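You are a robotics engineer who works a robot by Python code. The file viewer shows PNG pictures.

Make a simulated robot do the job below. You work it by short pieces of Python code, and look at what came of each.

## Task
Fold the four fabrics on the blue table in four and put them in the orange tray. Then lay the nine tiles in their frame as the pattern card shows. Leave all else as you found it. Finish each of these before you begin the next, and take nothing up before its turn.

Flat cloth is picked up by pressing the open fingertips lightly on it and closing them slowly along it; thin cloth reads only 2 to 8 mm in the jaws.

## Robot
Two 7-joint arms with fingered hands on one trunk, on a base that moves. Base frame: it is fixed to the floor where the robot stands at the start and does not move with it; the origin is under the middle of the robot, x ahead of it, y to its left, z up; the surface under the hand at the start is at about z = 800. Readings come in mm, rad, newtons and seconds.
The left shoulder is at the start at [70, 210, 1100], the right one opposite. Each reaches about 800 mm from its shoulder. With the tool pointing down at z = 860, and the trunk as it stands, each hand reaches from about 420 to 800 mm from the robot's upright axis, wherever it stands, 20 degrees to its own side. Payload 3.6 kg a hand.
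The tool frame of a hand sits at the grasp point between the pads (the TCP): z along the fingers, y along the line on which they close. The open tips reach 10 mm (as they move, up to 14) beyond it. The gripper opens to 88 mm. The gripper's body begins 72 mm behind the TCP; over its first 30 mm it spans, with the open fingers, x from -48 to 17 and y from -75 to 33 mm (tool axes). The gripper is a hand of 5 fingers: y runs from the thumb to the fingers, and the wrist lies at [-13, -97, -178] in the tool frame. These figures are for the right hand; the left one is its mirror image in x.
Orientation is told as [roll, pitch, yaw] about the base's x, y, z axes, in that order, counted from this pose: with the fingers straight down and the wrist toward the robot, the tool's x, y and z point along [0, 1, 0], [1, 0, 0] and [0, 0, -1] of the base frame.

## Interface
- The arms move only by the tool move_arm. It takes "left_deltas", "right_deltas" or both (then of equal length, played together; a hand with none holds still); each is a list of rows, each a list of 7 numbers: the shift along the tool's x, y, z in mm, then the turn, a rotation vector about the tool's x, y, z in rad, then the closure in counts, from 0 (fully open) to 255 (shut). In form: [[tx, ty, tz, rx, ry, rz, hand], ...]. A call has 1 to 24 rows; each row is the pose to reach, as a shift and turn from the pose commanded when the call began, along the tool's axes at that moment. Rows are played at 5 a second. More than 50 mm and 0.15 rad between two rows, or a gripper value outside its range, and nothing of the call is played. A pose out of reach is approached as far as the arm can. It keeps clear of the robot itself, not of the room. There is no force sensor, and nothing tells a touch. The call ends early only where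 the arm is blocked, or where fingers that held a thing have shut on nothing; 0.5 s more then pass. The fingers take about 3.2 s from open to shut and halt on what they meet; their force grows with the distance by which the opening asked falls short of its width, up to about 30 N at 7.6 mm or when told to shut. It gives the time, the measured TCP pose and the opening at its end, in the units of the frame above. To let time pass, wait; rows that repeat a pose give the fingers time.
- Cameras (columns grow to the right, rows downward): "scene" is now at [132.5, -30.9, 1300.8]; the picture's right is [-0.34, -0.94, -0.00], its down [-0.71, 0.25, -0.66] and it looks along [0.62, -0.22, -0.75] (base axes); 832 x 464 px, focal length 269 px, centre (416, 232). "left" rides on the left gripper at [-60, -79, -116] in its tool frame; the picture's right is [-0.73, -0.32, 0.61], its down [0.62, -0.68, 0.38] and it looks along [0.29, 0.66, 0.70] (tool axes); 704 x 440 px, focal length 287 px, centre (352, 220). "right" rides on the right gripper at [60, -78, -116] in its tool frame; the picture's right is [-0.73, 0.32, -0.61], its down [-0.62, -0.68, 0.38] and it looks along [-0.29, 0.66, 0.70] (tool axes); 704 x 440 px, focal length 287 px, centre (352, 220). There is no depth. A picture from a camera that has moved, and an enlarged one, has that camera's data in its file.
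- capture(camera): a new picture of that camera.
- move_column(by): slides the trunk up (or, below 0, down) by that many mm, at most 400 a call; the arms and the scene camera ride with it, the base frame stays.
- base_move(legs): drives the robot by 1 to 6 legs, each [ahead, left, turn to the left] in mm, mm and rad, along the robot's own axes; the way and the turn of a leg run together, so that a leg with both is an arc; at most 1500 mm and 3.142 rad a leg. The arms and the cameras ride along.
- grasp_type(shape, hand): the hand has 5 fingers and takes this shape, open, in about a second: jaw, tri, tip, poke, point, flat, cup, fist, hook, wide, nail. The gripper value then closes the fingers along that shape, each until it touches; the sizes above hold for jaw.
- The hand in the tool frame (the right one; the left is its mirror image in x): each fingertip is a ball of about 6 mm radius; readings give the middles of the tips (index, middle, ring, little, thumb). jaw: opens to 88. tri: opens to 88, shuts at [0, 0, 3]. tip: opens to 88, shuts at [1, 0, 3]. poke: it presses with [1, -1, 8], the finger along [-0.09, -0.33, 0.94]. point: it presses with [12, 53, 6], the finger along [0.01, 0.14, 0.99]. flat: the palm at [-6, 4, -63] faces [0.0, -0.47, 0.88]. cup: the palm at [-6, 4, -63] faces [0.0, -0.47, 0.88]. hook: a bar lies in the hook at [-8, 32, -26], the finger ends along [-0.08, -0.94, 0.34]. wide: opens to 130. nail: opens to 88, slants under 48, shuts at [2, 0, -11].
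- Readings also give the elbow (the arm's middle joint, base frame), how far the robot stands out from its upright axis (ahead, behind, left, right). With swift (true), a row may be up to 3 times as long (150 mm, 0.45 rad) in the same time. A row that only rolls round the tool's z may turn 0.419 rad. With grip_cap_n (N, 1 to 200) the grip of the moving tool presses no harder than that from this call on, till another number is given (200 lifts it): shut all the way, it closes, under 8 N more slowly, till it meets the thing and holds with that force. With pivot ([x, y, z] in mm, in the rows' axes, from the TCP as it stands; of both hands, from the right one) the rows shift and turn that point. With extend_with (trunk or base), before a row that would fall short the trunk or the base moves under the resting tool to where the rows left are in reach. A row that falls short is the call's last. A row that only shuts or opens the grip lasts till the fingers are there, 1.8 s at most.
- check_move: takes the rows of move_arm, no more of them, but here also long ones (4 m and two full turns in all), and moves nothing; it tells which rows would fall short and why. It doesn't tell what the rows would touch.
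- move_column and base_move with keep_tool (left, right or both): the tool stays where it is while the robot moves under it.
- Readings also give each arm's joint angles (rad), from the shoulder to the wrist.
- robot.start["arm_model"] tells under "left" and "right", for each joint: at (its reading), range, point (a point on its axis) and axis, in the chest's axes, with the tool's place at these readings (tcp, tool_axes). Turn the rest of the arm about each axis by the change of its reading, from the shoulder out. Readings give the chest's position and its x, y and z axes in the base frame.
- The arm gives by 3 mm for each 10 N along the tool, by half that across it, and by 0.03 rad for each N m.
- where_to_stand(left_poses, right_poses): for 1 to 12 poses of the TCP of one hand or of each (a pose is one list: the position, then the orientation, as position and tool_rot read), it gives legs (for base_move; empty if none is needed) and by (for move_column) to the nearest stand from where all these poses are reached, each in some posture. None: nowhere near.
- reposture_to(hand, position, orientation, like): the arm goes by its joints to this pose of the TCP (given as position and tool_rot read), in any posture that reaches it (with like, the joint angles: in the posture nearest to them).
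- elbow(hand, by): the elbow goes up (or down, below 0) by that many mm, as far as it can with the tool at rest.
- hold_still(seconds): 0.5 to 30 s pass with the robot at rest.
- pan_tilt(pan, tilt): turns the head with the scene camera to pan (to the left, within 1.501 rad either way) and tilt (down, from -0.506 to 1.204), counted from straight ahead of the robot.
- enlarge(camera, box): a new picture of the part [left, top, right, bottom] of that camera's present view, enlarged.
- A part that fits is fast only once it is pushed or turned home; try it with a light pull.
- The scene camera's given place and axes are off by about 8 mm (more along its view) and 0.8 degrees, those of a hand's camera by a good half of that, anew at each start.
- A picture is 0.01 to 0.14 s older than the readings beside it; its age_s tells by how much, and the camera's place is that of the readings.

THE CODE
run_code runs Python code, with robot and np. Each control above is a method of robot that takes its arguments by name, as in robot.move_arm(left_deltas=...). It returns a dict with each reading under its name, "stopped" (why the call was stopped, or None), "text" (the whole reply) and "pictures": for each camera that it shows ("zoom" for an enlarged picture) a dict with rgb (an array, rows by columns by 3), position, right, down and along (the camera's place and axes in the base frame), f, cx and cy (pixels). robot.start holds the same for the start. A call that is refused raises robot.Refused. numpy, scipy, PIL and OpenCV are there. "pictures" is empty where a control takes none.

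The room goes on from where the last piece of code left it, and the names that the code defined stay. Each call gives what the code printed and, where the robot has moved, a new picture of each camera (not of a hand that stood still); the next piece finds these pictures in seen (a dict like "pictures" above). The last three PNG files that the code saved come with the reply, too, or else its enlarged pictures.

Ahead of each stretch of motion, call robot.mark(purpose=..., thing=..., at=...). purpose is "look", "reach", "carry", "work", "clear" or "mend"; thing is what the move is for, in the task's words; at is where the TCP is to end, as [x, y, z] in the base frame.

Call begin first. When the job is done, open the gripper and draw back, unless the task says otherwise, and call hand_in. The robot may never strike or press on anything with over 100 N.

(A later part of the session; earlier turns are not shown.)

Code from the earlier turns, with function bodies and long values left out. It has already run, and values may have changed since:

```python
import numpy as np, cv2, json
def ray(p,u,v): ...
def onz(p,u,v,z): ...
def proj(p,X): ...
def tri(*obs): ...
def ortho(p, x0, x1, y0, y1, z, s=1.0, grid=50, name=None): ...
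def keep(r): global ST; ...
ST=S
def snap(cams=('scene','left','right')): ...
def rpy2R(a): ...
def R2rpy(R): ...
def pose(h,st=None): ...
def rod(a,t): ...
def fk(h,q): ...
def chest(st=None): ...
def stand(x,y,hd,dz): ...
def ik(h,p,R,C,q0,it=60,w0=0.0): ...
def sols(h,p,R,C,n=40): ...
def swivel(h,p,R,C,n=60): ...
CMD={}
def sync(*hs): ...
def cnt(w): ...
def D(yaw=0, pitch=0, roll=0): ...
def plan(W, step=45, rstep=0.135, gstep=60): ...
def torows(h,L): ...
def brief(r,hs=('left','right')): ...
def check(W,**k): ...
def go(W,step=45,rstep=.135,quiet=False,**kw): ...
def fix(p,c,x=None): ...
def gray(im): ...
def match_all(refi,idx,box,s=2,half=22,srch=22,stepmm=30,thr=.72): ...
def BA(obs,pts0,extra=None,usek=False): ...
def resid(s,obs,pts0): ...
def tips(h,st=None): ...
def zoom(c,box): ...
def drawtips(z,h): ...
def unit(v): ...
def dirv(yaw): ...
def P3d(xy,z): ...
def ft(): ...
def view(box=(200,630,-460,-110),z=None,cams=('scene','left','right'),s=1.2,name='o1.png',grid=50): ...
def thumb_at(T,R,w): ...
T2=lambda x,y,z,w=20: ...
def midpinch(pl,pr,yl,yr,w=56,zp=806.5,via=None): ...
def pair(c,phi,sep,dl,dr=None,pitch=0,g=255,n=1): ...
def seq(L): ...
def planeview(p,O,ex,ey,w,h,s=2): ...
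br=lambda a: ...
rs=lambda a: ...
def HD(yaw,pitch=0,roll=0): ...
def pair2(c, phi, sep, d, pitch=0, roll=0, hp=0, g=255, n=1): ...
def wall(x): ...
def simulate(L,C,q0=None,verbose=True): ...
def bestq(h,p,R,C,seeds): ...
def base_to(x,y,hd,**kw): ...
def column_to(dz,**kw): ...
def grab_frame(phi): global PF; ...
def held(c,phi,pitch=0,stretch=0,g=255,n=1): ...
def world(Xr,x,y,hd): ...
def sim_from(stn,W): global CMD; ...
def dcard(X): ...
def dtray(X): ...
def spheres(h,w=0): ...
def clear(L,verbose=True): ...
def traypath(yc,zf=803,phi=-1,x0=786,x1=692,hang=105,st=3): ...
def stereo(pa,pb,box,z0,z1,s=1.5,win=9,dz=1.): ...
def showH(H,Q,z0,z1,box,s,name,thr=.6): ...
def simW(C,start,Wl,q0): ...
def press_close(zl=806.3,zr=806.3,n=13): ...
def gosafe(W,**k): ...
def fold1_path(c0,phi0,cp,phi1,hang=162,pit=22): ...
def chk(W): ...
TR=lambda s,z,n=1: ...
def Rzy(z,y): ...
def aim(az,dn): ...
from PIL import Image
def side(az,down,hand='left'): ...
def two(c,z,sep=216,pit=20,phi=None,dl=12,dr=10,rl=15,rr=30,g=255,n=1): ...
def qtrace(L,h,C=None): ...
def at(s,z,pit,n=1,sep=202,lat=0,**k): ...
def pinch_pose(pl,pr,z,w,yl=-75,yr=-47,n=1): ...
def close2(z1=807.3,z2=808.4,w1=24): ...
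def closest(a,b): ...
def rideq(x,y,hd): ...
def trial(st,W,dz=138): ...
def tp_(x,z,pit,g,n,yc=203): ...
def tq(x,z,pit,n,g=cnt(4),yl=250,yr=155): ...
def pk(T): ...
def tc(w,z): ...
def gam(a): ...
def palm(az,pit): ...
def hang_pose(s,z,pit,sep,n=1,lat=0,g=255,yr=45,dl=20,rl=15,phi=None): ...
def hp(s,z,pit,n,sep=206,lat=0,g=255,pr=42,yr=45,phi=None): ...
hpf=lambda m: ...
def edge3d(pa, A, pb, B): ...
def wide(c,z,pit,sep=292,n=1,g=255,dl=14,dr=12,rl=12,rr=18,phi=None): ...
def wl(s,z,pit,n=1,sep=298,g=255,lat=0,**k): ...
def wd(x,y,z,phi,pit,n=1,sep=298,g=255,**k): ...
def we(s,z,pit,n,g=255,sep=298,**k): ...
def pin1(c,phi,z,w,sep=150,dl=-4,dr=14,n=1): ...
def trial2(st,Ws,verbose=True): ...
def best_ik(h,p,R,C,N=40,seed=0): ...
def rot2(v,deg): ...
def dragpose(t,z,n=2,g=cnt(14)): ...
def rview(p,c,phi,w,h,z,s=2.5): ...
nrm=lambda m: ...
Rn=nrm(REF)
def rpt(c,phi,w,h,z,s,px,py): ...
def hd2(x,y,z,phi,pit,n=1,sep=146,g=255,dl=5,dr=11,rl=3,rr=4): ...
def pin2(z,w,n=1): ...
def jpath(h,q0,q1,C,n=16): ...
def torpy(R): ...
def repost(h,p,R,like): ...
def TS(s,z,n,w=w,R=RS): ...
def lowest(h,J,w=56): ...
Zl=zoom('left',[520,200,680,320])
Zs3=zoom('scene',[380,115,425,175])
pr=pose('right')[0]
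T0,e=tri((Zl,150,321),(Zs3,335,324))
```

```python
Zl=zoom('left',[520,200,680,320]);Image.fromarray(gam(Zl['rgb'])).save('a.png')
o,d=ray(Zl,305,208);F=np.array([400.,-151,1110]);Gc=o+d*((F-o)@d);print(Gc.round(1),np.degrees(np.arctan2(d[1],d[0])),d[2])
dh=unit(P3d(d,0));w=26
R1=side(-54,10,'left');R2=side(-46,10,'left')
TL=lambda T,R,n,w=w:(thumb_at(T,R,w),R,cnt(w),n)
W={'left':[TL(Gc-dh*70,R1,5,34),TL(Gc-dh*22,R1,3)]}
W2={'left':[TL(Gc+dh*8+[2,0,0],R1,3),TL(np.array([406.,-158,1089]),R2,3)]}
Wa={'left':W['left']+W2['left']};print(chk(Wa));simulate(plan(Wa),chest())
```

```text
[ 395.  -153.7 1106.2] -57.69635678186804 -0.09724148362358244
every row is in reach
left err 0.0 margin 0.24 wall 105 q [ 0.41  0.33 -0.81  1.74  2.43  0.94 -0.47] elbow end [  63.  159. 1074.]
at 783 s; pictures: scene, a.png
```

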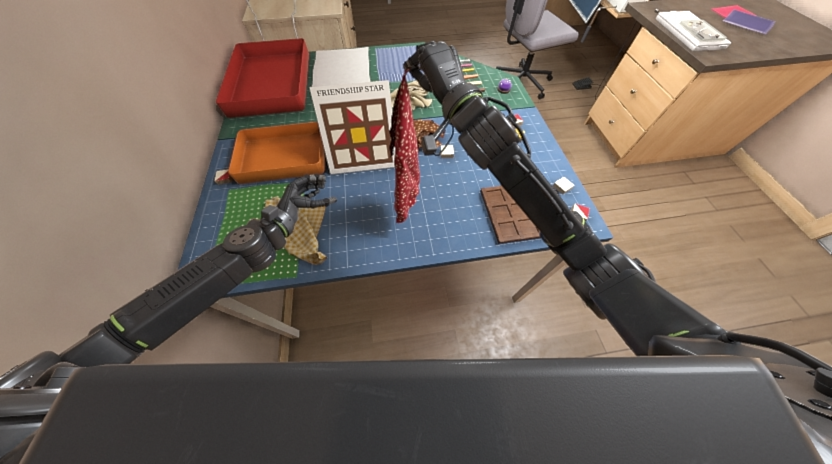

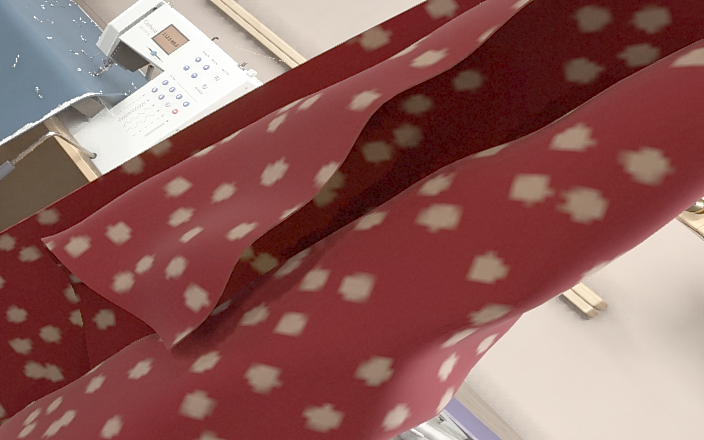

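```python
o,d=ray(Zl,425,135);F=np.array([404.,-152,1135]);Gc=o+d*((F-o)@d);print(Gc.round(1));dh=unit(P3d(d,0))
W={'left':[TL(Gc-dh*80-[0,0,10],R1,5,34),TL(Gc-dh*26,R1,3)]}
robot.mark(purpose='reach',thing='red fabric: second corner',at=[410,-150,1090])
go(W)
Zl=zoom('left',[330,170,600,400]);Image.fromarray(gam(Zl['rgb'])).save('a.png')
Zs3=zoom('scene',[365,105,425,185]);Image.fromarray(gam(gam(Zs3['rgb']))).save('b.png')
print(tips('left').round(1))
```

```text
[ 395.5 -157.2 1129.5]
["left joints allow a turn about the tool's z of: [4.363, -0.175]"]
 left p=[ 395.9 -120.5 1129.8] err=[ 0.5   1.1  -0.24] rerr=[-0.31 -0.1  -0.46] w=25.7 elb=[67.0, 215.0, 1096.0] q=[ 0.42  0.53 -0.81  1.97  2.66  0.92 -0.55]
 t 785.7 chest [-192.8, -88.3, 1339.3] stands [630.0, 270.0, 420.0, 370.0] stopped: None
[[ 412.9 -112.5 1133.8]
 [ 412.1 -110.5 1120.6]
 [ 409.  -105.2 1106.6]
 [ 403.3  -95.7 1096.8]
 [ 380.8 -134.3 1130.2]]
at 786 s; pictures: scene, left, a.png, b.png
```

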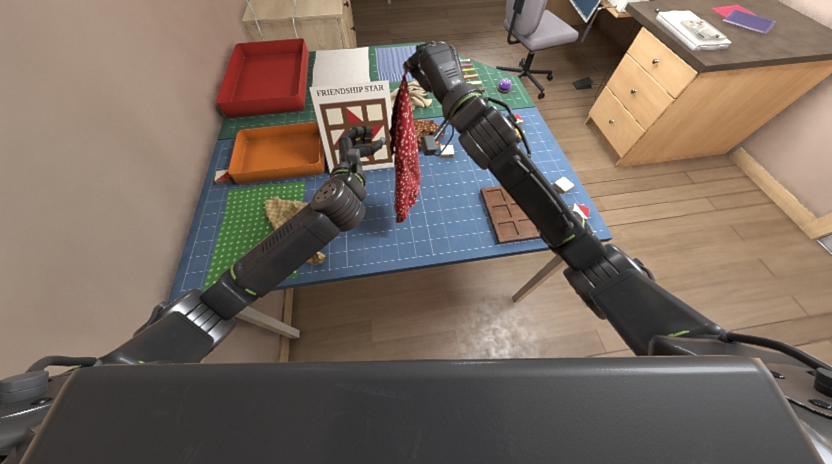

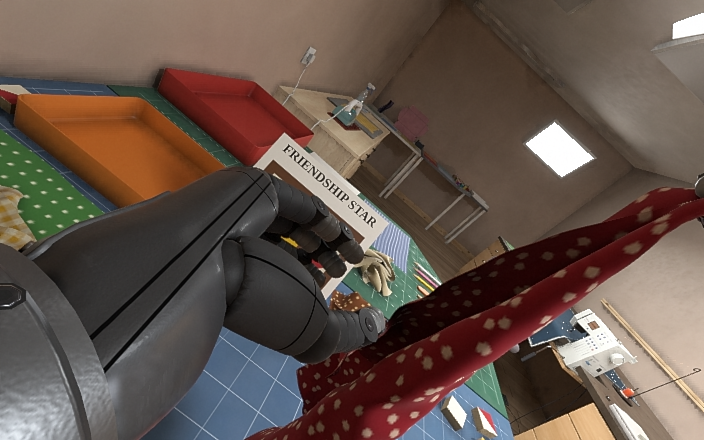

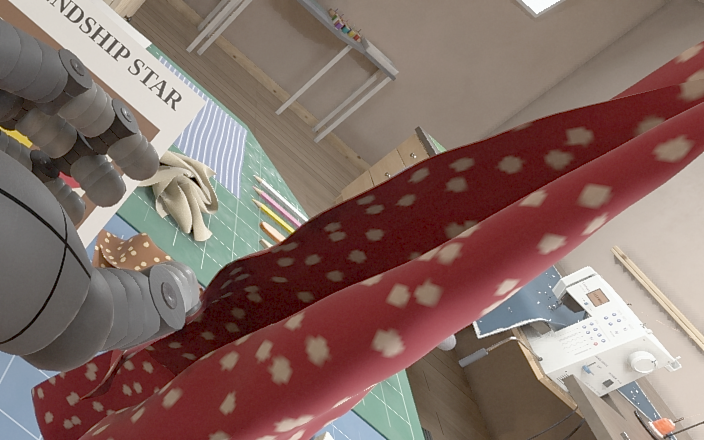

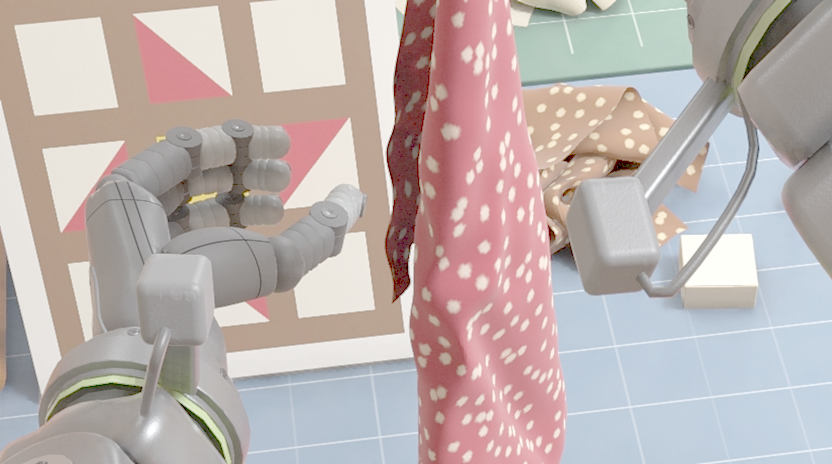

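```python
E=edge3d(Zs3,[(394,302),(388,250),(392,200),(386,160),(395,100),(398,40)],Zl,[(140,348),(195,315),(210,280),(240,258),(285,240),(340,205),(440,153)])
N=edge3d(Zs3,[(415,250),(421,170),(426,100)],Zl,[(150,395),(220,345),(300,308),(400,265),(520,205)])
```

```text
(394, 302) [ 377. -145. 1095.] [11.1, 11.1] [140. 348.]
(388, 250) [ 387. -146. 1100.] [1.4, 1.4] [140. 348.]
(392, 200) [ 390. -150. 1118.] [0.1, 0.1] [191. 317.]
(386, 160) [ 400. -150. 1129.] [0.0, 0.0] [218. 274.]
(395, 100) [ 402. -156. 1152.] [0.1, 0.1] [293. 235.]
(398, 40) [ 402. -159. 1176.] [0.1, 0.1] [371. 189.]
(415, 250) [ 381. -156. 1101.] [0.1, 0.1] [162. 386.]
(421, 170) [ 386. -162. 1134.] [0.0, 0.0] [261. 326.]
(426, 100) [ 382. -165. 1166.] [0.1, 0.1] [372. 277.]
at 786 s; pictures: none, as the robot has not moved
```

```python
W={'left':[TL(np.array([387.,-148,1131]),R1,2),TL(np.array([403.,-164,1131]),R1,3),TL(np.array([403.,-159,1110]),R2,3),TL(np.array([400.,-155,1094]),R2,2)]}
t=chk(W);print(t)
gosafe(W)
Zl=zoom('left',[290,210,500,400]);Image.fromarray(gam(Zl['rgb'])).save('a.png')
Zs3=zoom('scene',[365,115,425,185]);Image.fromarray(gam(Zs3['rgb'])).save('b.png')
print(tips('left').round(1))
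```

```text
every row is in reach
["left joints allow a turn about the tool's z of: [4.363, -0.524]"]
 left p=[ 412.6 -138.9 1094. ] err=[ 0.98  0.78 -0.52] rerr=[-0.14  0.01 -0.55] w=25.6 elb=[62.0, 167.0, 1077.0] q=[ 0.41  0.36 -0.82  1.78  2.45  0.97 -0.46]
 t 792.1 chest [-192.7, -88.7, 1339.3] stands [630.0, 270.0, 370.0, 370.0] stopped: None
[[ 428.4 -128.7 1098. ]
 [ 427.3 -126.7 1084.7]
 [ 423.4 -122.  1070.8]
 [ 416.5 -113.3 1061. ]
 [ 400.1 -155.6 1093.3]]
at 792 s; pictures: scene, left, a.png, b.png
```

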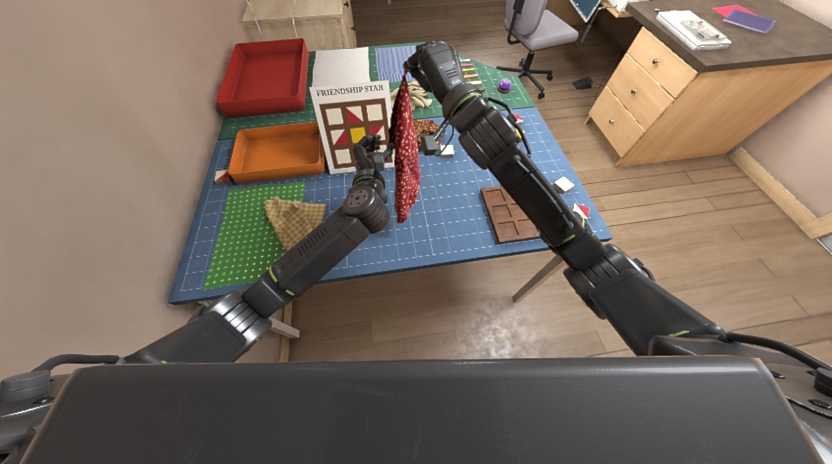

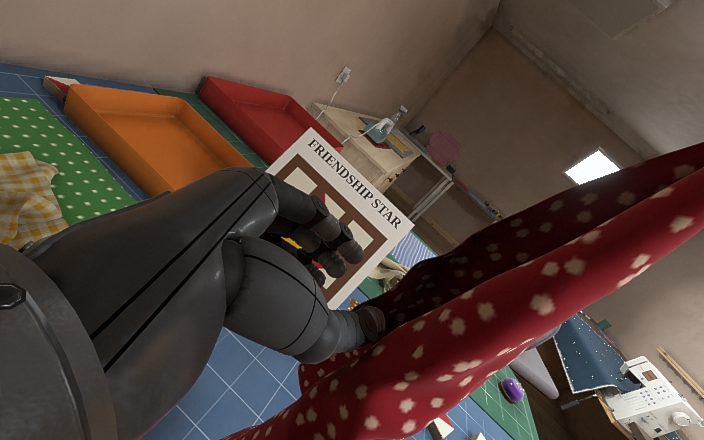

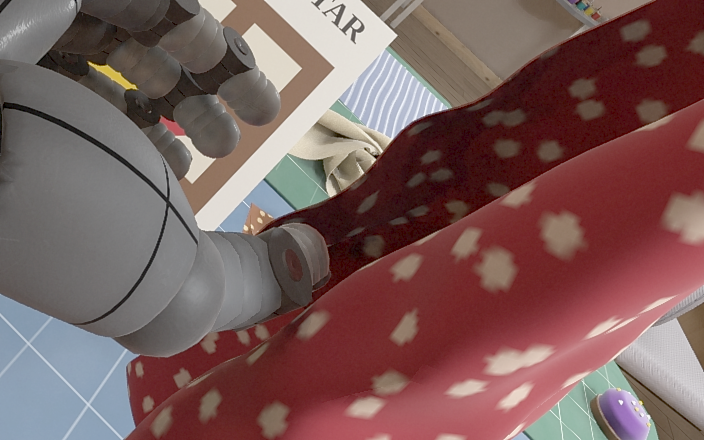

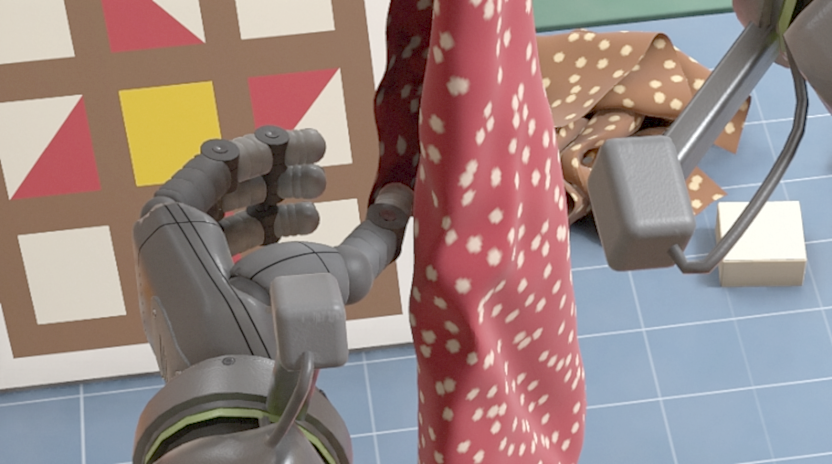

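```python
a=CMD['left'][0].copy()
gosafe({'left':[(a+[-1,-8,-1],None,255,4),(None,None,255,1)]});ft()
gosafe({'left':[(a+[-4,45,12],None,255,4)]})
Zl=zoom('left',[290,190,560,420]);Image.fromarray(gam(Zl['rgb'])).save('a.png')
Zs3=zoom('scene',[355,105,425,195]);Image.fromarray(gam(Zs3['rgb'])).save('b.png')
```

```text
["left joints allow a turn about the tool's z of: [4.363, -0.698]"]
 left p=[ 411.9 -147.  1092.5] err=[ 1.28  0.68 -1.02] rerr=[-0.14  0.01 -0.55] w=0.0 elb=[62.0, 159.0, 1076.0] q=[ 0.41  0.34 -0.83  1.77  2.44  0.98 -0.46]
 t 797.5 chest [-192.7, -88.8, 1339.3] stands [630.0, 270.0, 360.0, 370.0] stopped: None
left [[-5.3, 4.1, 4.4], [9.1, 1.1, 4.6], [22.3, -0.7, -0.7], [35.7, 2.3, -9.9], [0.2, -6.1, 4.5]] z [1096.9 1082.7 1070.7 1059.  1091.6]
right [[6.2, 6.1, 5.4], [-10.2, 1.2, 3.7], [-22.9, -2.0, -0.3], [-36.1, -0.6, -10.4], [0.2, 2.3, 1.8]] z [1261.3 1257.2 1255.7 1261.  1259.3]
["left joints allow a turn about the tool's z of: [4.363, -0.524]", 'stopped in row 3 (left hand): the arm was blocked; the commanded pose is now the measured one']
STOP in call 0
 left p=[ 410.5 -130.7 1097.5] err=[  2.88 -36.02  -9.02] rerr=[-0.14  0.01 -0.55] w=0.0 elb=[59.0, 175.0, 1078.0] q=[ 0.39  0.39 -0.81  1.82  2.47  0.98 -0.47]
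 t 798.6 chest [-192.6, -89.0, 1339.3] stands [630.0, 270.0, 380.0, 370.0] stopped: stopped in row 3 (left hand): the arm was blocked; the commanded pose is now the measured one
-> stopped
at 799 s; pictures: scene, left, a.png, b.png
```

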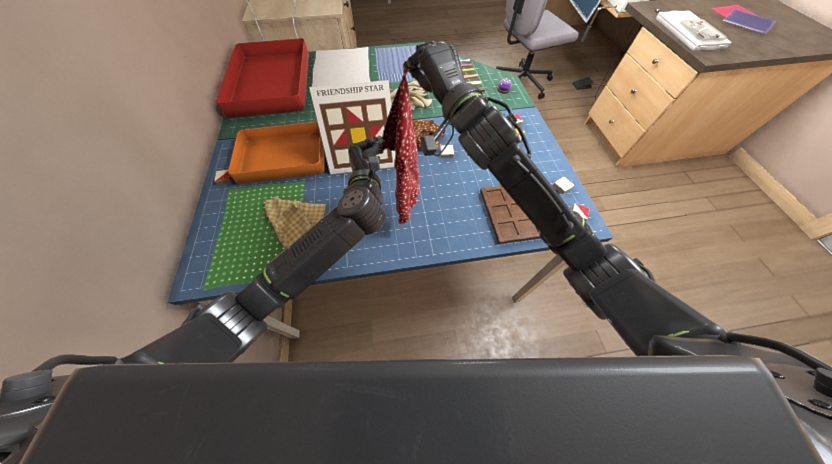

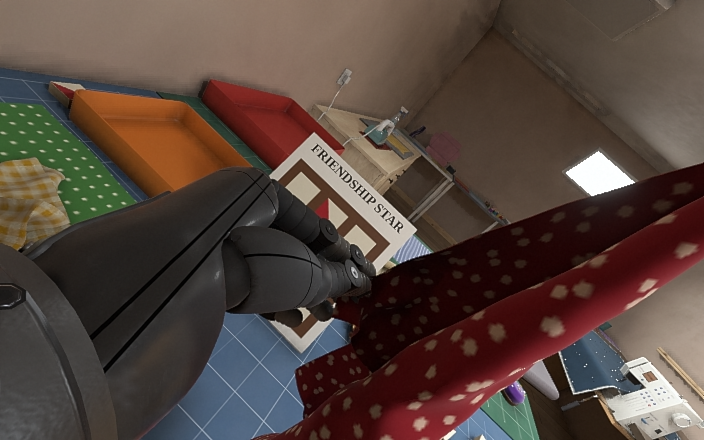

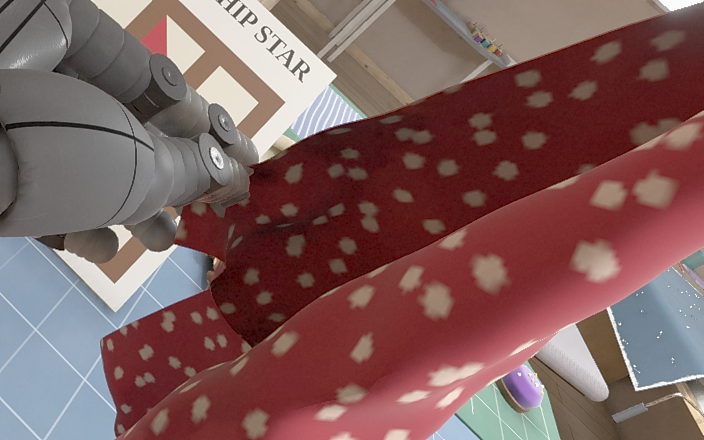

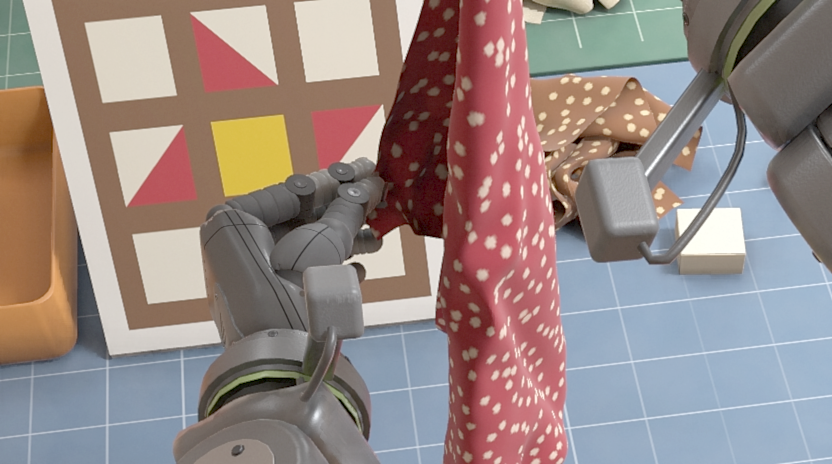

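```python
def nh(x,y,z,pit,n=1,sep=200,phi=-2.5,g=255,dl=18,dr=16,rl=10,rr=12): return two([x,y,0],z,sep=sep,pit=pit,phi=phi,dl=dl,dr=dr,rl=rl,rr=rr,g=g,n=n)
mid={'left':(np.array([400.,-95,1130]),D(-40,62,-42),255,6),'right':(np.array([395.,-232,1222]),D(16,60,8),255,6)}
H=nh(380,-170,1170,52,8,sep=178)
W=seq([mid,H]);L=plan(W);print([round(np.linalg.norm(a[0]-b[0])) for a,b in zip(L['left'],L['right'])]);t=chk(W);print(t);simulate(L,chest());clear(L)
```

```text
[172, 170, 168, 166, 164, 163, 163, 162, 162, 163, 164, 165, 164, 163, 163, 163, 165, 167, 170, 174, 178]
every row is in reach
left err 0.0 margin 0.35 wall 129 q [ 0.19  0.18 -0.29  2.17 -0.09 -0.82  0.15] elbow end [   6.  135. 1046.]
right err 0.0 margin 0.53 wall 712 q [ 0.59  0.61 -0.76  1.98  0.02 -0.59  0.71] elbow end [ -36. -494. 1132.]
{'left': {'card': 299, 'tray': 309, 'wall': 331}, 'right': {'card': 380, 'tray': 515, 'wall': 665}, 'hands': 78}
at 803 s; pictures: scene
```

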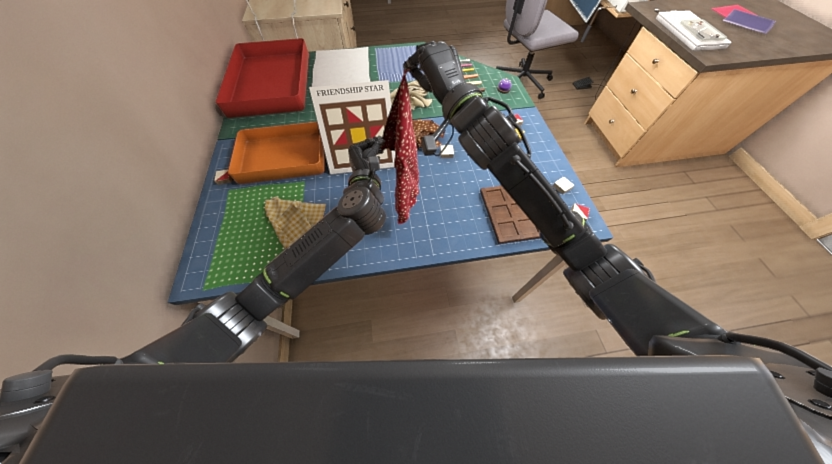

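```python
robot.mark(purpose='work',thing='red fabric: spread it',at=H['right'][0].tolist())
gosafe(W);ft()
Zs3=zoom('scene',[330,90,490,240]);Image.fromarray(gam(Zs3['rgb'])).save('b.png')
```

```text
["left joints allow a turn about the tool's z of: [4.712, -0.349]", "right joints allow a turn about the tool's z of: [1.222, -5.236]"]
 left p=[ 383.6  -81.1 1169.6] err=[-0.28 -0.02 -0.4 ] rerr=[0.22 0.03 0.11] w=0.0 elb=[7.0, 142.0, 1048.0] q=[ 0.19  0.21 -0.3   2.17 -0.1  -0.82  0.19]
 right p=[ 375.7 -259.  1169.9] err=[-0.42 -0.08 -0.1 ] rerr=[ 0.22  0.18 -0.25] w=0.0 elb=[-38.0, -494.0, 1131.0] q=[ 0.58  0.61 -0.76  1.99  0.03 -0.59  0.7 ]
 t 808.2 chest [-193.1, -89.0, 1339.3] stands [610.0, 270.0, 330.0, 440.0] stopped: None
left [[-7.5, 4.1, 3.9], [7.3, -8.1, -0.9], [22.3, -0.7, -0.7], [36.2, 0.4, -10.1], [1.4, 9.5, -1.2]] z [1169.1 1165.1 1172.5 1181.4 1177.7]
right [[6.5, 6.6, 5.4], [-10.0, 2.2, 3.8], [-22.9, -2.0, -0.3], [-36.1, -0.6, -10.4], [-0.6, 2.6, 0.0]] z [1170.8 1169.9 1170.5 1179.3 1171.9]
at 808 s; pictures: scene, right, left, b.png
```

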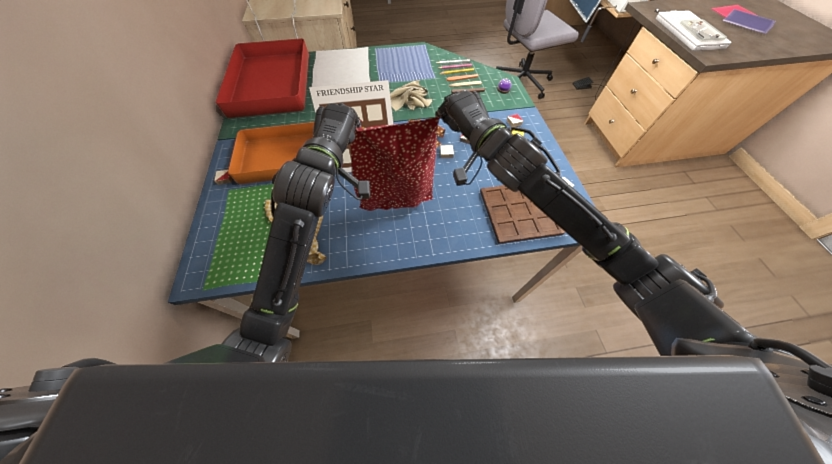

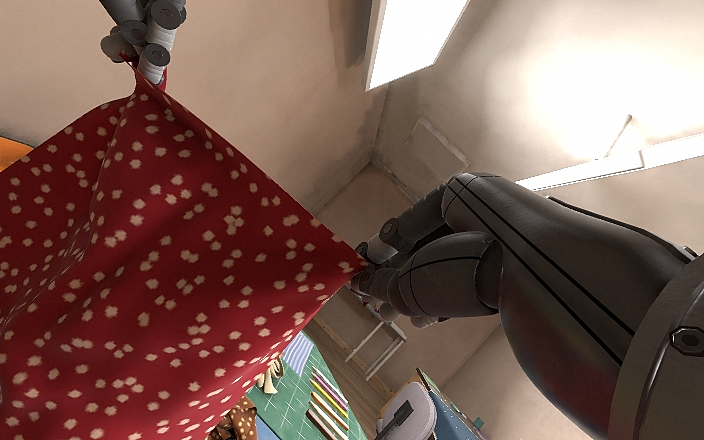

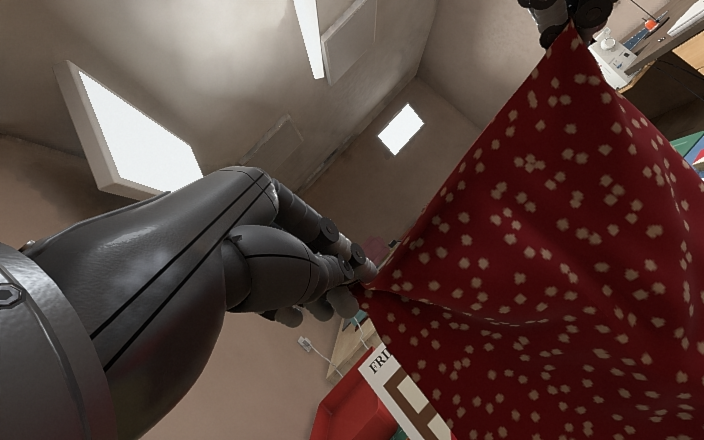

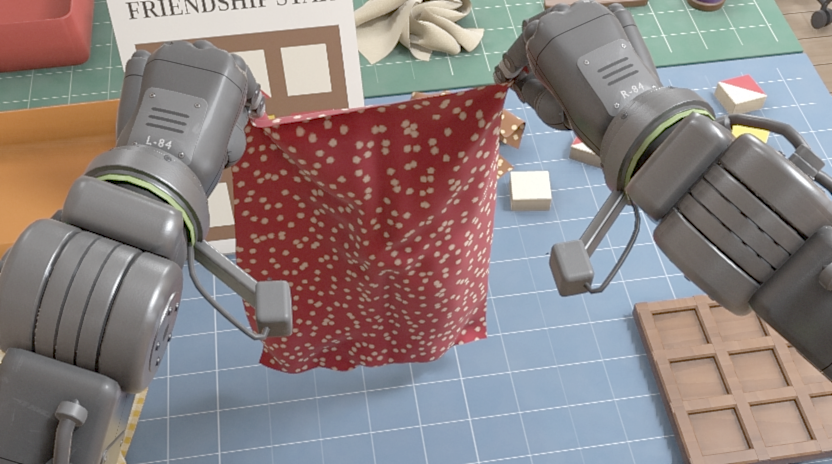

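```python
SEP=177;YC=-170
def nf(x,z,pit,n=1,y=None,**k):
    k.setdefault('sep',SEP);return nh(x,(YC if y is None else y)-0.04*(x-210)*1,z,pit,n,**k)
N1=[nf(200,1165,45,6),nf(135,1150,42,4),nf(130,1040,38,5),nf(140,960,30,4),nf(230,925,22,5),nf(330,925,20,6),nf(400,940,22,4)]
N2=[nf(350,958,32,3),nf(300,915,42,3),nf(250,868,52,3),nf(215,838,58,3),nf(192,824,62,2)]
for st in[(-290,-130,-6,240),(-290,-150,-3,270),(-260,-150,-3,270)]:
    trial2(st,seq(N1+N2))
```

```text
(-290, -130, -6, 240) [('left', 43, 0.03, 303), ('right', 27, 0.03, 752)] wrist 284 {'left': {'card': 234, 'tray': 258, 'wall': 445}, 'right': {'card': 255, 'tray': 409, 'wall': 718}, 'hands': 112}
(-290, -150, -3, 270) [('left', 20, 0.03, 299), ('right', 15, 0.03, 757)] wrist 293 {'left': {'card': 234, 'tray': 258, 'wall': 445}, 'right': {'card': 255, 'tray': 409, 'wall': 717}, 'hands': 112}
(-260, -150, -3, 270) [('left', 46, 0.03, 300), ('right', 42, 0.03, 730)] wrist 268 {'left': {'card': 234, 'tray': 258, 'wall': 445}, 'right': {'card': 255, 'tray': 409, 'wall': 717}, 'hands': 112}
at 808 s; pictures: none, as the robot has not moved
```

```python
def rows(st,Ts):
    C=stand(st[0],st[1],np.radians(st[2]),st[3]);q={h:np.array(ST[h+'_joint angles']) for h in CMD}
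    for T in Ts:
        s=''
        for h in T:
            q[h],e,pts=ik(h,T[h][0],T[h][1],C,q[h]);s+=' %s %2.0f %s'%(h[0],e,q[h].round(1))
        print(((T['left'][0]+T['right'][0])/2)[[0,2]].round(),s)
rows((-290,-150,-3,270),N1+N2)
```

```text
[ 200. 1165.]  l  0 [-0.   0.3 -0.3  2.4  0.  -0.9  0.2] r  0 [ 0.2  0.7 -0.7  2.4 -0.2 -0.9  0.8]
[ 135. 1150.]  l 20 [-0.3  0.2 -0.3  2.5  0.  -0.8 -0. ] r 15 [ 0.1  0.8 -0.8  2.5 -0.3 -1.   0.9]
[ 130. 1040.]  l  0 [-0.4  0.2 -0.3  2.3  0.  -0.6 -0. ] r  0 [-0.1  0.7 -0.8  2.3 -0.6 -0.7  1.1]
[140. 960.]  l  0 [-0.3  0.2 -0.3  2.   0.1 -0.5 -0. ] r  0 [-0.   0.7 -0.8  2.  -0.5 -0.6  1.1]
[230. 925.]  l  0 [ 0.   0.2 -0.3  1.7  0.2 -0.6  0. ] r  0 [ 0.3  0.6 -1.   1.7 -0.1 -0.6  1. ]
[330. 925.]  l  0 [ 0.4  0.2 -0.4  1.3  0.4 -0.6 -0.1] r  0 [ 0.7  0.4 -1.1  1.2  0.2 -0.4  0.9]
[400. 940.]  l  0 [ 0.6  0.1 -0.5  0.9  0.6 -0.4 -0.2] r  0 [ 0.9  0.3 -1.3  0.9  0.4 -0.2  0.8]
[350. 958.]  l  0 [ 0.3  0.2 -0.4  1.3  0.3 -0.4 -0.1] r  0 [ 0.5  0.4 -0.9  1.3 -0.1 -0.3  0.9]
[300. 915.]  l  0 [ 0.1  0.2 -0.4  1.3  0.2 -0.  -0.1] r  0 [ 0.2  0.2 -0.5  1.3 -0.7 -0.   0.9]
[250. 868.]  l  0 [ 0.   0.1 -0.4  1.1  0.2  0.4 -0.2] r  0 [ 0.  -0.1  0.1  1.1 -0.9  0.5  0.5]
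[215. 838.]  l  0 [ 0.   0.1 -0.4  0.9  0.2  0.7 -0.2] r  0 [ 0.  -0.2  0.2  0.9 -0.8  0.8  0.3]
[192. 824.]  l  0 [ 0.1  0.1 -0.4  0.7  0.1  0.9 -0.2] r  0 [ 0.1 -0.2  0.3  0.7 -0.7  1.   0.2]
at 808 s; pictures: none, as the robot has not moved
```

```python
robot.mark(purpose='work',thing='red fabric: first fold',at=[400,-265,940])
base_to(-295,-145,-3);print({h:CMD[h][0].round() for h in CMD})
N1=[nf(205,1166,50,5),nf(160,1120,46,3),nf(135,1040,38,4),nf(140,960,30,4),nf(230,925,22,6),nf(330,925,20,7)]
W=seq(N1);t=chk(W);print(t)
if 'every row' in t:
    gosafe(W);ft()
    Zs3=zoom('scene',[350,170,500,300]);Image.fromarray(gam(Zs3['rgb'])).save('b.png')
```

```text
base [-287.0, -143.7, -0.05] stands [620.0, 270.0, 330.0, 440.0] None
{'left': array([ 284.,  -55., 1169.]), 'right': array([ 301., -232., 1170.])}
every row is in reach
["left joints allow a turn about the tool's z of: [4.712, -0.349]", "right joints allow a turn about the tool's z of: [1.222, -1.571]"]
["left joints allow a turn about the tool's z of: [1.571, -0.524]", "right joints allow a turn about the tool's z of: [1.571, -0.349]"]
 left p=[333.  -86.7 925.4] err=[-0.86 -0.32  0.4 ] rerr=[-0.11 -0.15 -0.13] w=0.0 elb=[-66.0, 113.0, 1071.0] q=[ 0.4   0.23 -0.49  1.38  0.34 -0.65  0.12]
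 right p=[ 325.6 -263.7  925.5] err=[-0.54 -0.48  0.5 ] rerr=[-0.09 -0.19 -0.2 ] w=0.0 elb=[-59.0, -482.0, 1116.0] q=[ 0.61  0.46 -0.95  1.36  0.3  -0.53  0.67]
 t 817.4 chest [-285.9, -144.2, 1338.9] stands [650.0, 270.0, 340.0, 410.0] stopped: None
left [[-7.5, 4.1, 3.9], [7.3, -8.1, -0.9], [22.3, -0.7, -0.7], [36.2, 0.4, -10.1], [1.4, 9.5, -1.2]] z [923.5 923.1 924.4 932.8 929.5]
right [[6.0, 7.1, 4.9], [-10.0, 2.2, 3.8], [-22.9, -2.0, -0.3], [-36.1, -0.6, -10.4], [-0.6, 2.6, 0.0]] z [923.8 921.7 922.9 931.5 926.3]
at 817 s; pictures: scene, right, left, b.png
```

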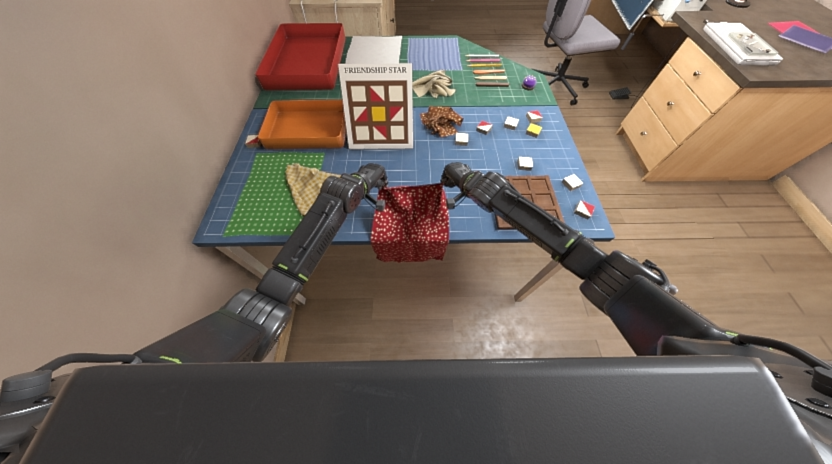

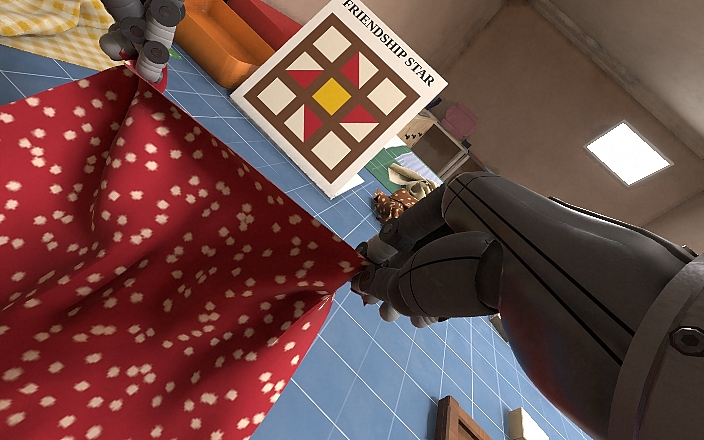

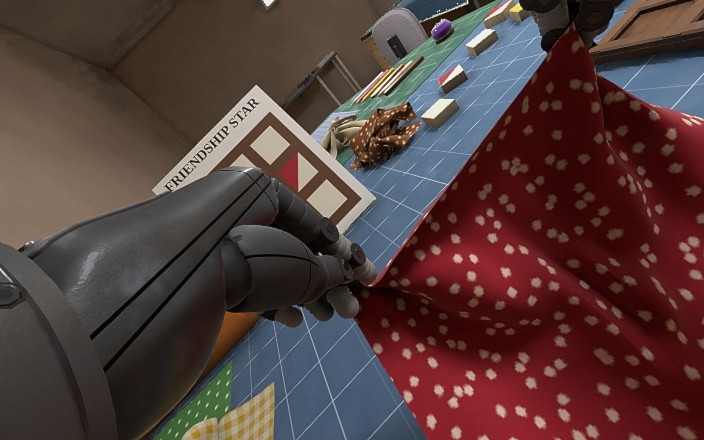

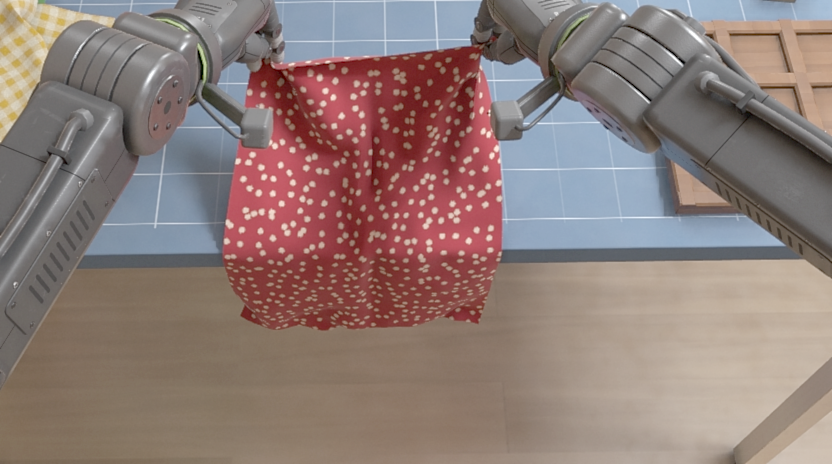

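```python
W=seq([nf(432,925,27,8)]);t=chk(W);print(t)
if 'every row' in t:
    gosafe(W)
    Zs3=zoom('scene',[350,160,500,270]);Image.fromarray(gam(Zs3['rgb'])).save('b.png')
    V=view((140,480,-340,0),cams=('scene',),s=2)
```

```text
every row is in reach
["left joints allow a turn about the tool's z of: [0.0, 0.0]", "right joints allow a turn about the tool's z of: [0.0, 0.0]"]
 left p=[435.6 -90.1 925.6] err=[-0.26  0.36  0.6 ] rerr=[-0.14 -0.1   0.14] w=0.0 elb=[22.0, 74.0, 1136.0] q=[ 0.77  0.14 -0.68  0.71  0.72 -0.25 -0.16]
 right p=[ 428.4 -267.8  925.7] err=[ 0.26 -0.5   0.7 ] rerr=[-0.04 -0.03  0.19] w=0.0 elb=[16.0, -411.0, 1162.0] q=[ 0.92  0.22 -1.18  0.67  0.59 -0.12  0.49]
 t 820.7 chest [-285.2, -144.1, 1338.9] stands [750.0, 270.0, 310.0, 320.0] stopped: None
at 821 s; pictures: scene, right, left, b.png, o1.png
```

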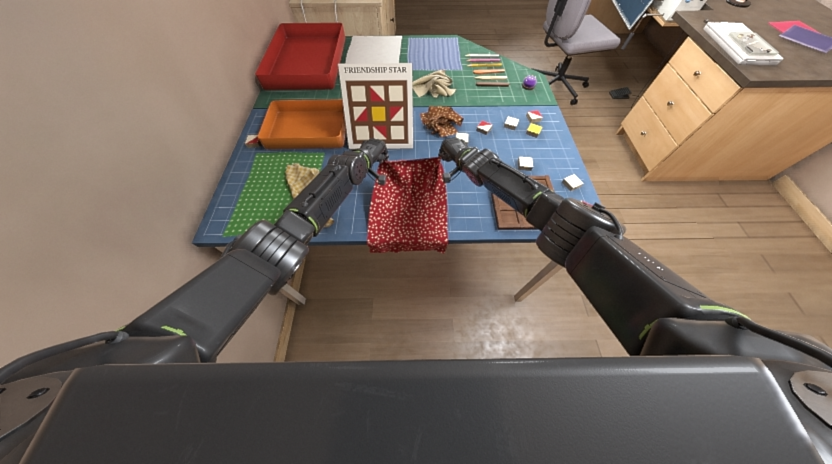

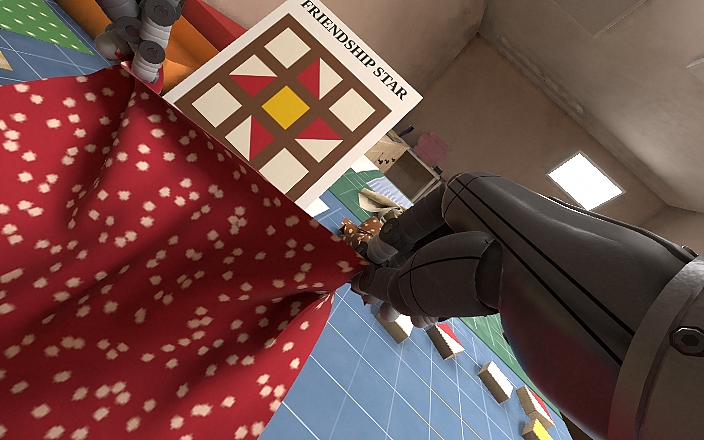

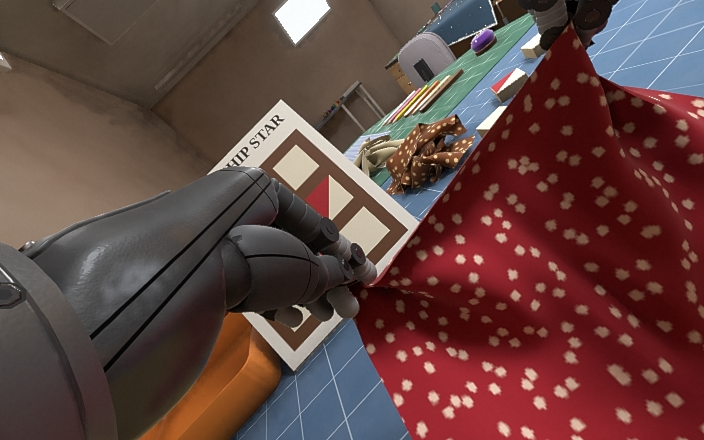

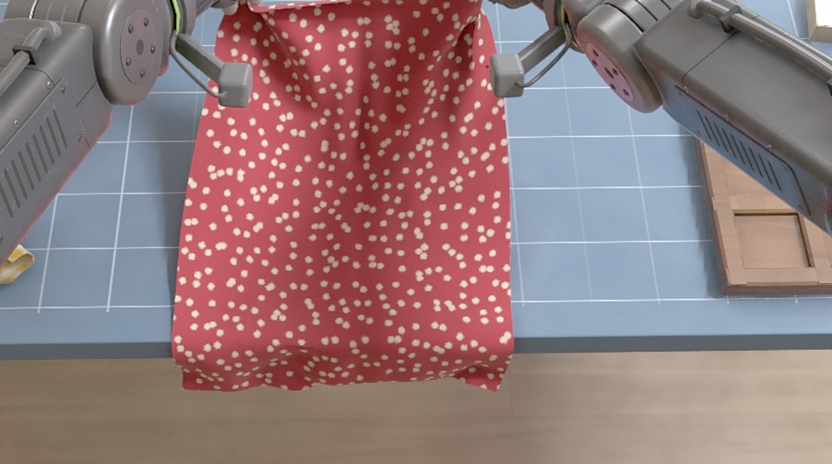

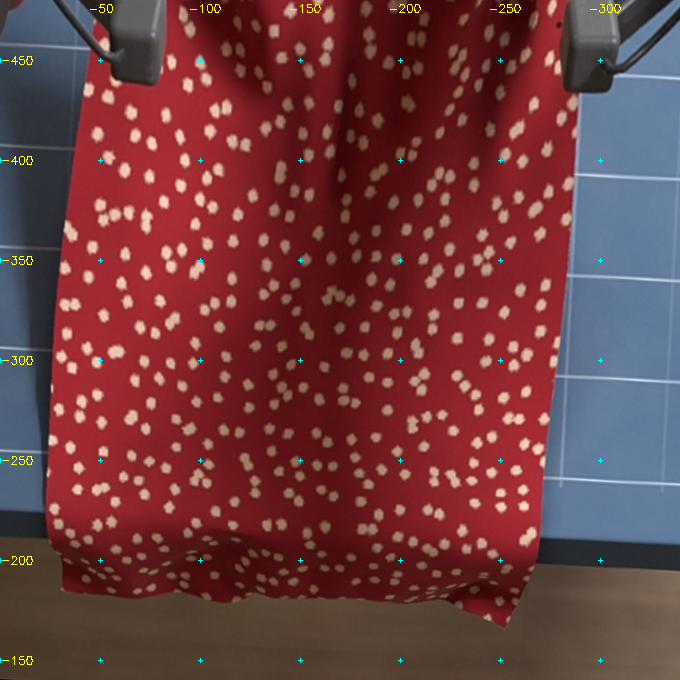

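```python
def matuv(pic,x,y,z=803,half=50,angs=(-8,-4,0,4,8),Rn_=None):
    Rn_=Rn if Rn_ is None else Rn_
    img=nrm(rview(pic,(x,y),0,110,110,z,2.4)[...,1].astype(np.float32));c=img.shape[0]//2;best=[]
    for k,(fu,fv) in enumerate([(0,0),(0,1),(1,0),(1,1)]):
        R_=np.ascontiguousarray(Rn_[::-1 if fv else 1,::-1 if fu else 1])
        for ang in angs:
            tt=cv2.warpAffine(img,cv2.getRotationMatrix2D((c,c),ang,1),img.shape[::-1],borderMode=cv2.BORDER_REFLECT)[c-half:c+half,c-half:c+half]
            m=cv2.matchTemplate(R_,tt,cv2.TM_CCOEFF_NORMED);i,j=np.unravel_index(m.argmax(),m.shape);u,v=(j+half)/2.4,(i+half)/2.4
            best.append((round(float(m.max()),2),k,round(355-u if fu else u),round(255-v if fv else v)))
    return sorted(best)[-1]
for x in(245,290):
    print(x,[matuv(V['scene'],x,y) for y in(-65,-150,-235)])
```

```text
245 [(0.87, 3, 271, 214), (0.87, 3, 265, 128), (0.9, 3, 257, 42)]
290 [(0.8, 3, 229, 219), (0.85, 3, 220, 133), (0.84, 3, 214, 46)]
at 821 s; pictures: none, as the robot has not moved
```

```python
def ng(x,z,pit,n=1,**k):
    k.setdefault('sep',SEP);k.setdefault('phi',-4.5);return nh(x,-157-0.1*(x-196),z,pit,n,**k)
N2=[ng(446,948,30,4),ng(400,962,32,3),ng(352,959,38,3),ng(308,915,46,5),ng(268,875,52,5)]
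W=seq(N2);t=chk(W);print(t);simulate(plan(W),chest())
if 'every row' in t:
    gosafe(W)
    Zs3=zoom('scene',[350,170,500,270]);Image.fromarray(gam(Zs3['rgb'])).save('b.png')
    V=view((140,480,-340,0),cams=('scene',),s=2)
```

```text
every row is in reach
left err 0.0 margin 0.53 wall 324 q [ 0.08  0.19 -0.42  1.24  0.17  0.25 -0.09] elbow end [-153.  106. 1038.]
right err 0.0 margin 0.39 wall 745 q [ 0.01 -0.01 -0.18  1.25 -0.46  0.27  0.35] elbow end [-195. -349. 1033.]
["left joints allow a turn about the tool's z of: [2.269, -0.524]", "right joints allow a turn about the tool's z of: [0.175, -4.712]"]
 left p=[274.8 -75.7 875.3] err=[-0.14  0.27  0.3 ] rerr=[-0.19 -0.1   0.15] w=0.0 elb=[-154.0, 108.0, 1040.0] q=[ 0.09  0.2  -0.43  1.24  0.2   0.26 -0.11]
 right p=[ 261.2 -252.3  875.4] err=[0.14 0.13 0.4 ] rerr=[0.16 0.3  0.11] w=0.0 elb=[-197.0, -349.0, 1033.0] q=[ 0.02 -0.02 -0.18  1.25 -0.49  0.27  0.37]
 t 830.0 chest [-287.1, -143.7, 1339.3] stands [580.0, 270.0, 330.0, 270.0] stopped: None
at 830 s; pictures: scene, right, left, b.png, o1.png
```

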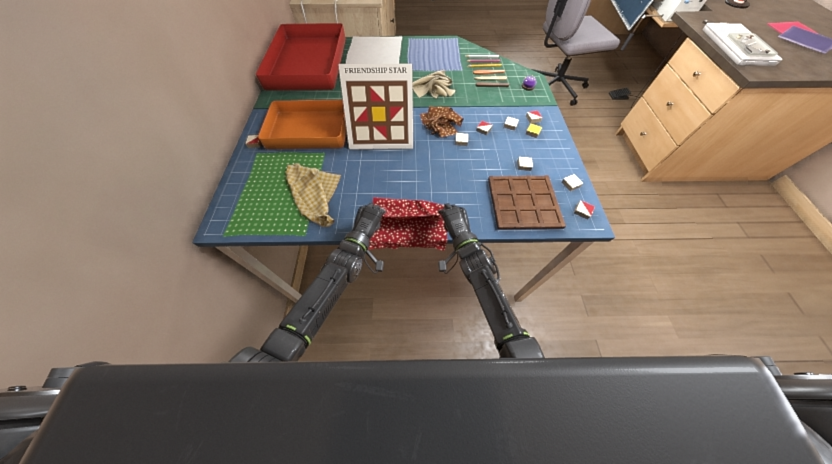

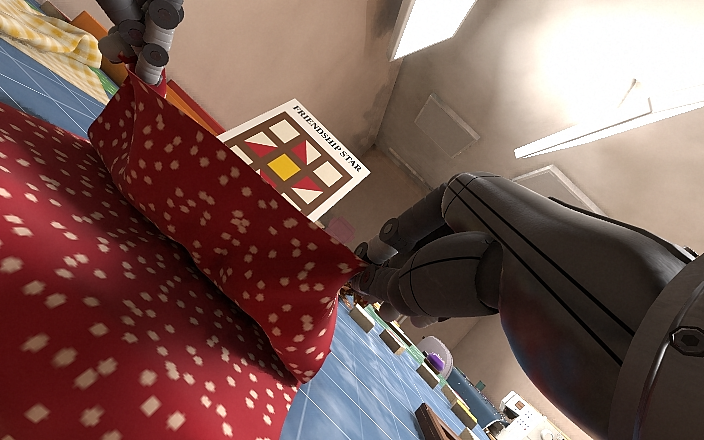

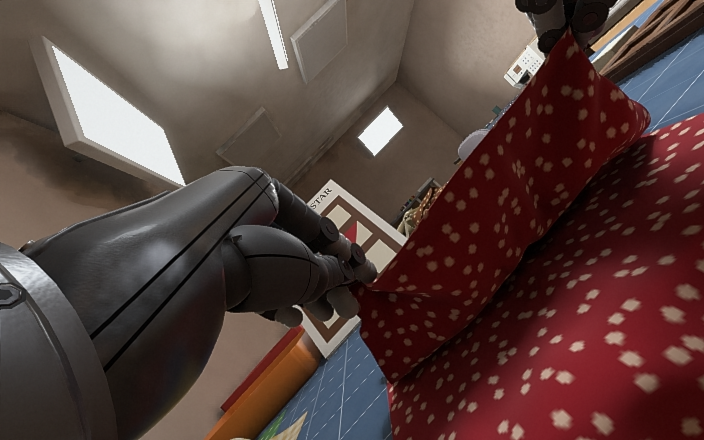

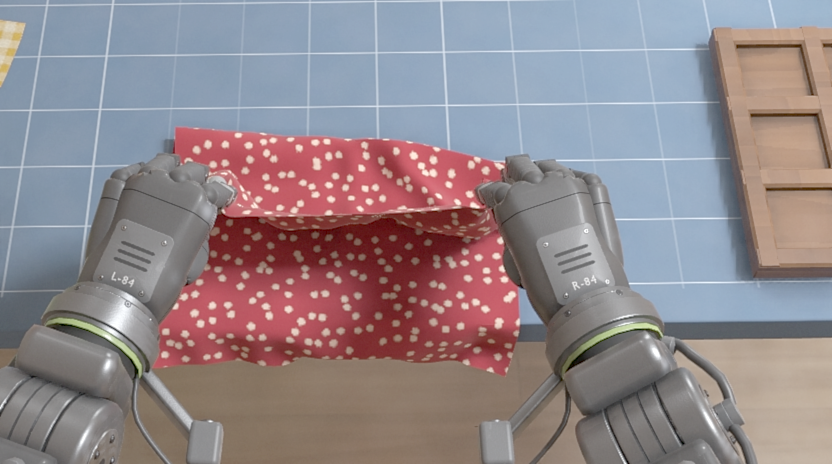

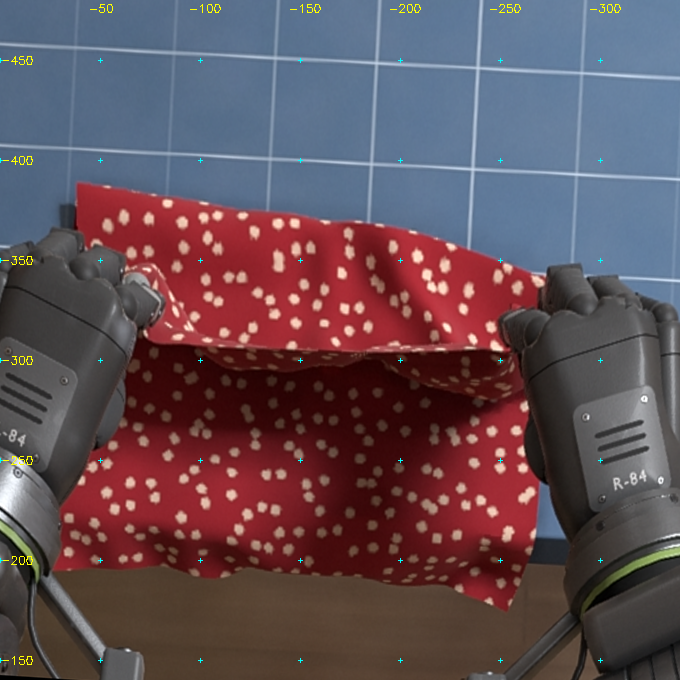

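```python
print('bottom',[matuv(V['scene'],245,y) for y in(-85,-150,-230)])
for z in(810,820):
    print('top',z,[matuv(V['scene'],x,y,z=z,half=40,angs=(-12,-8,-4,0,4,8,12)) for x,y in((345,-115),(335,-160),(328,-205))])
```

```text
bottom [(0.87, 3, 296, 190), (0.9, 3, 288, 125), (0.89, 3, 279, 44)]
top 810 [(0.75, 1, 132, 181), (0.78, 1, 126, 134), (0.63, 1, 125, 84)]
top 820 [(0.82, 1, 138, 181), (0.73, 2, 300, 145), (0.7, 2, 53, 165)]
at 830 s; pictures: none, as the robot has not moved
```

```python
gosafe(seq([ng(228,884,54,6)]))
V=view((140,480,-340,0),cams=('scene',),s=2)
print('bottom',[matuv(V['scene'],228,y,half=36) for y in(-95,-150,-215)])
for z in(815,825):
    print('top',z,[matuv(V['scene'],x,y,z=z,half=40,angs=(-12,-8,-4,0,4,8,12)) for x,y in((335,-115),(325,-160),(318,-205))])
```

```text
["left joints allow a turn about the tool's z of: [2.094, -0.524]", "right joints allow a turn about the tool's z of: [0.175, -2.094]"]
 left p=[235.4 -71.7 884.3] err=[0.46 0.27 0.3 ] rerr=[-0.13 -0.33  0.03] w=0.0 elb=[-196.0, 116.0, 1036.0] q=[-0.05  0.21 -0.39  1.4   0.18  0.27 -0.14]
 right p=[ 221.9 -248.4  884.3] err=[0.84 0.03 0.3 ] rerr=[-0.18  0.03 -0.03] w=0.0 elb=[-239.0, -344.0, 1032.0] q=[-0.12 -0.02 -0.17  1.4  -0.5   0.29  0.33]
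 t 835.9 chest [-287.6, -143.7, 1339.3] stands [540.0, 270.0, 330.0, 270.0] stopped: None
bottom [(0.83, 3, 312, 177), (0.9, 3, 304, 122), (0.87, 3, 298, 57)]
top 815 [(0.8, 1, 163, 180), (0.87, 1, 157, 132), (0.75, 1, 159, 82)]
top 825 [(0.7, 1, 170, 180), (0.74, 1, 164, 132), (0.76, 1, 166, 82)]
at 836 s; pictures: scene, right, left, o1.png
```

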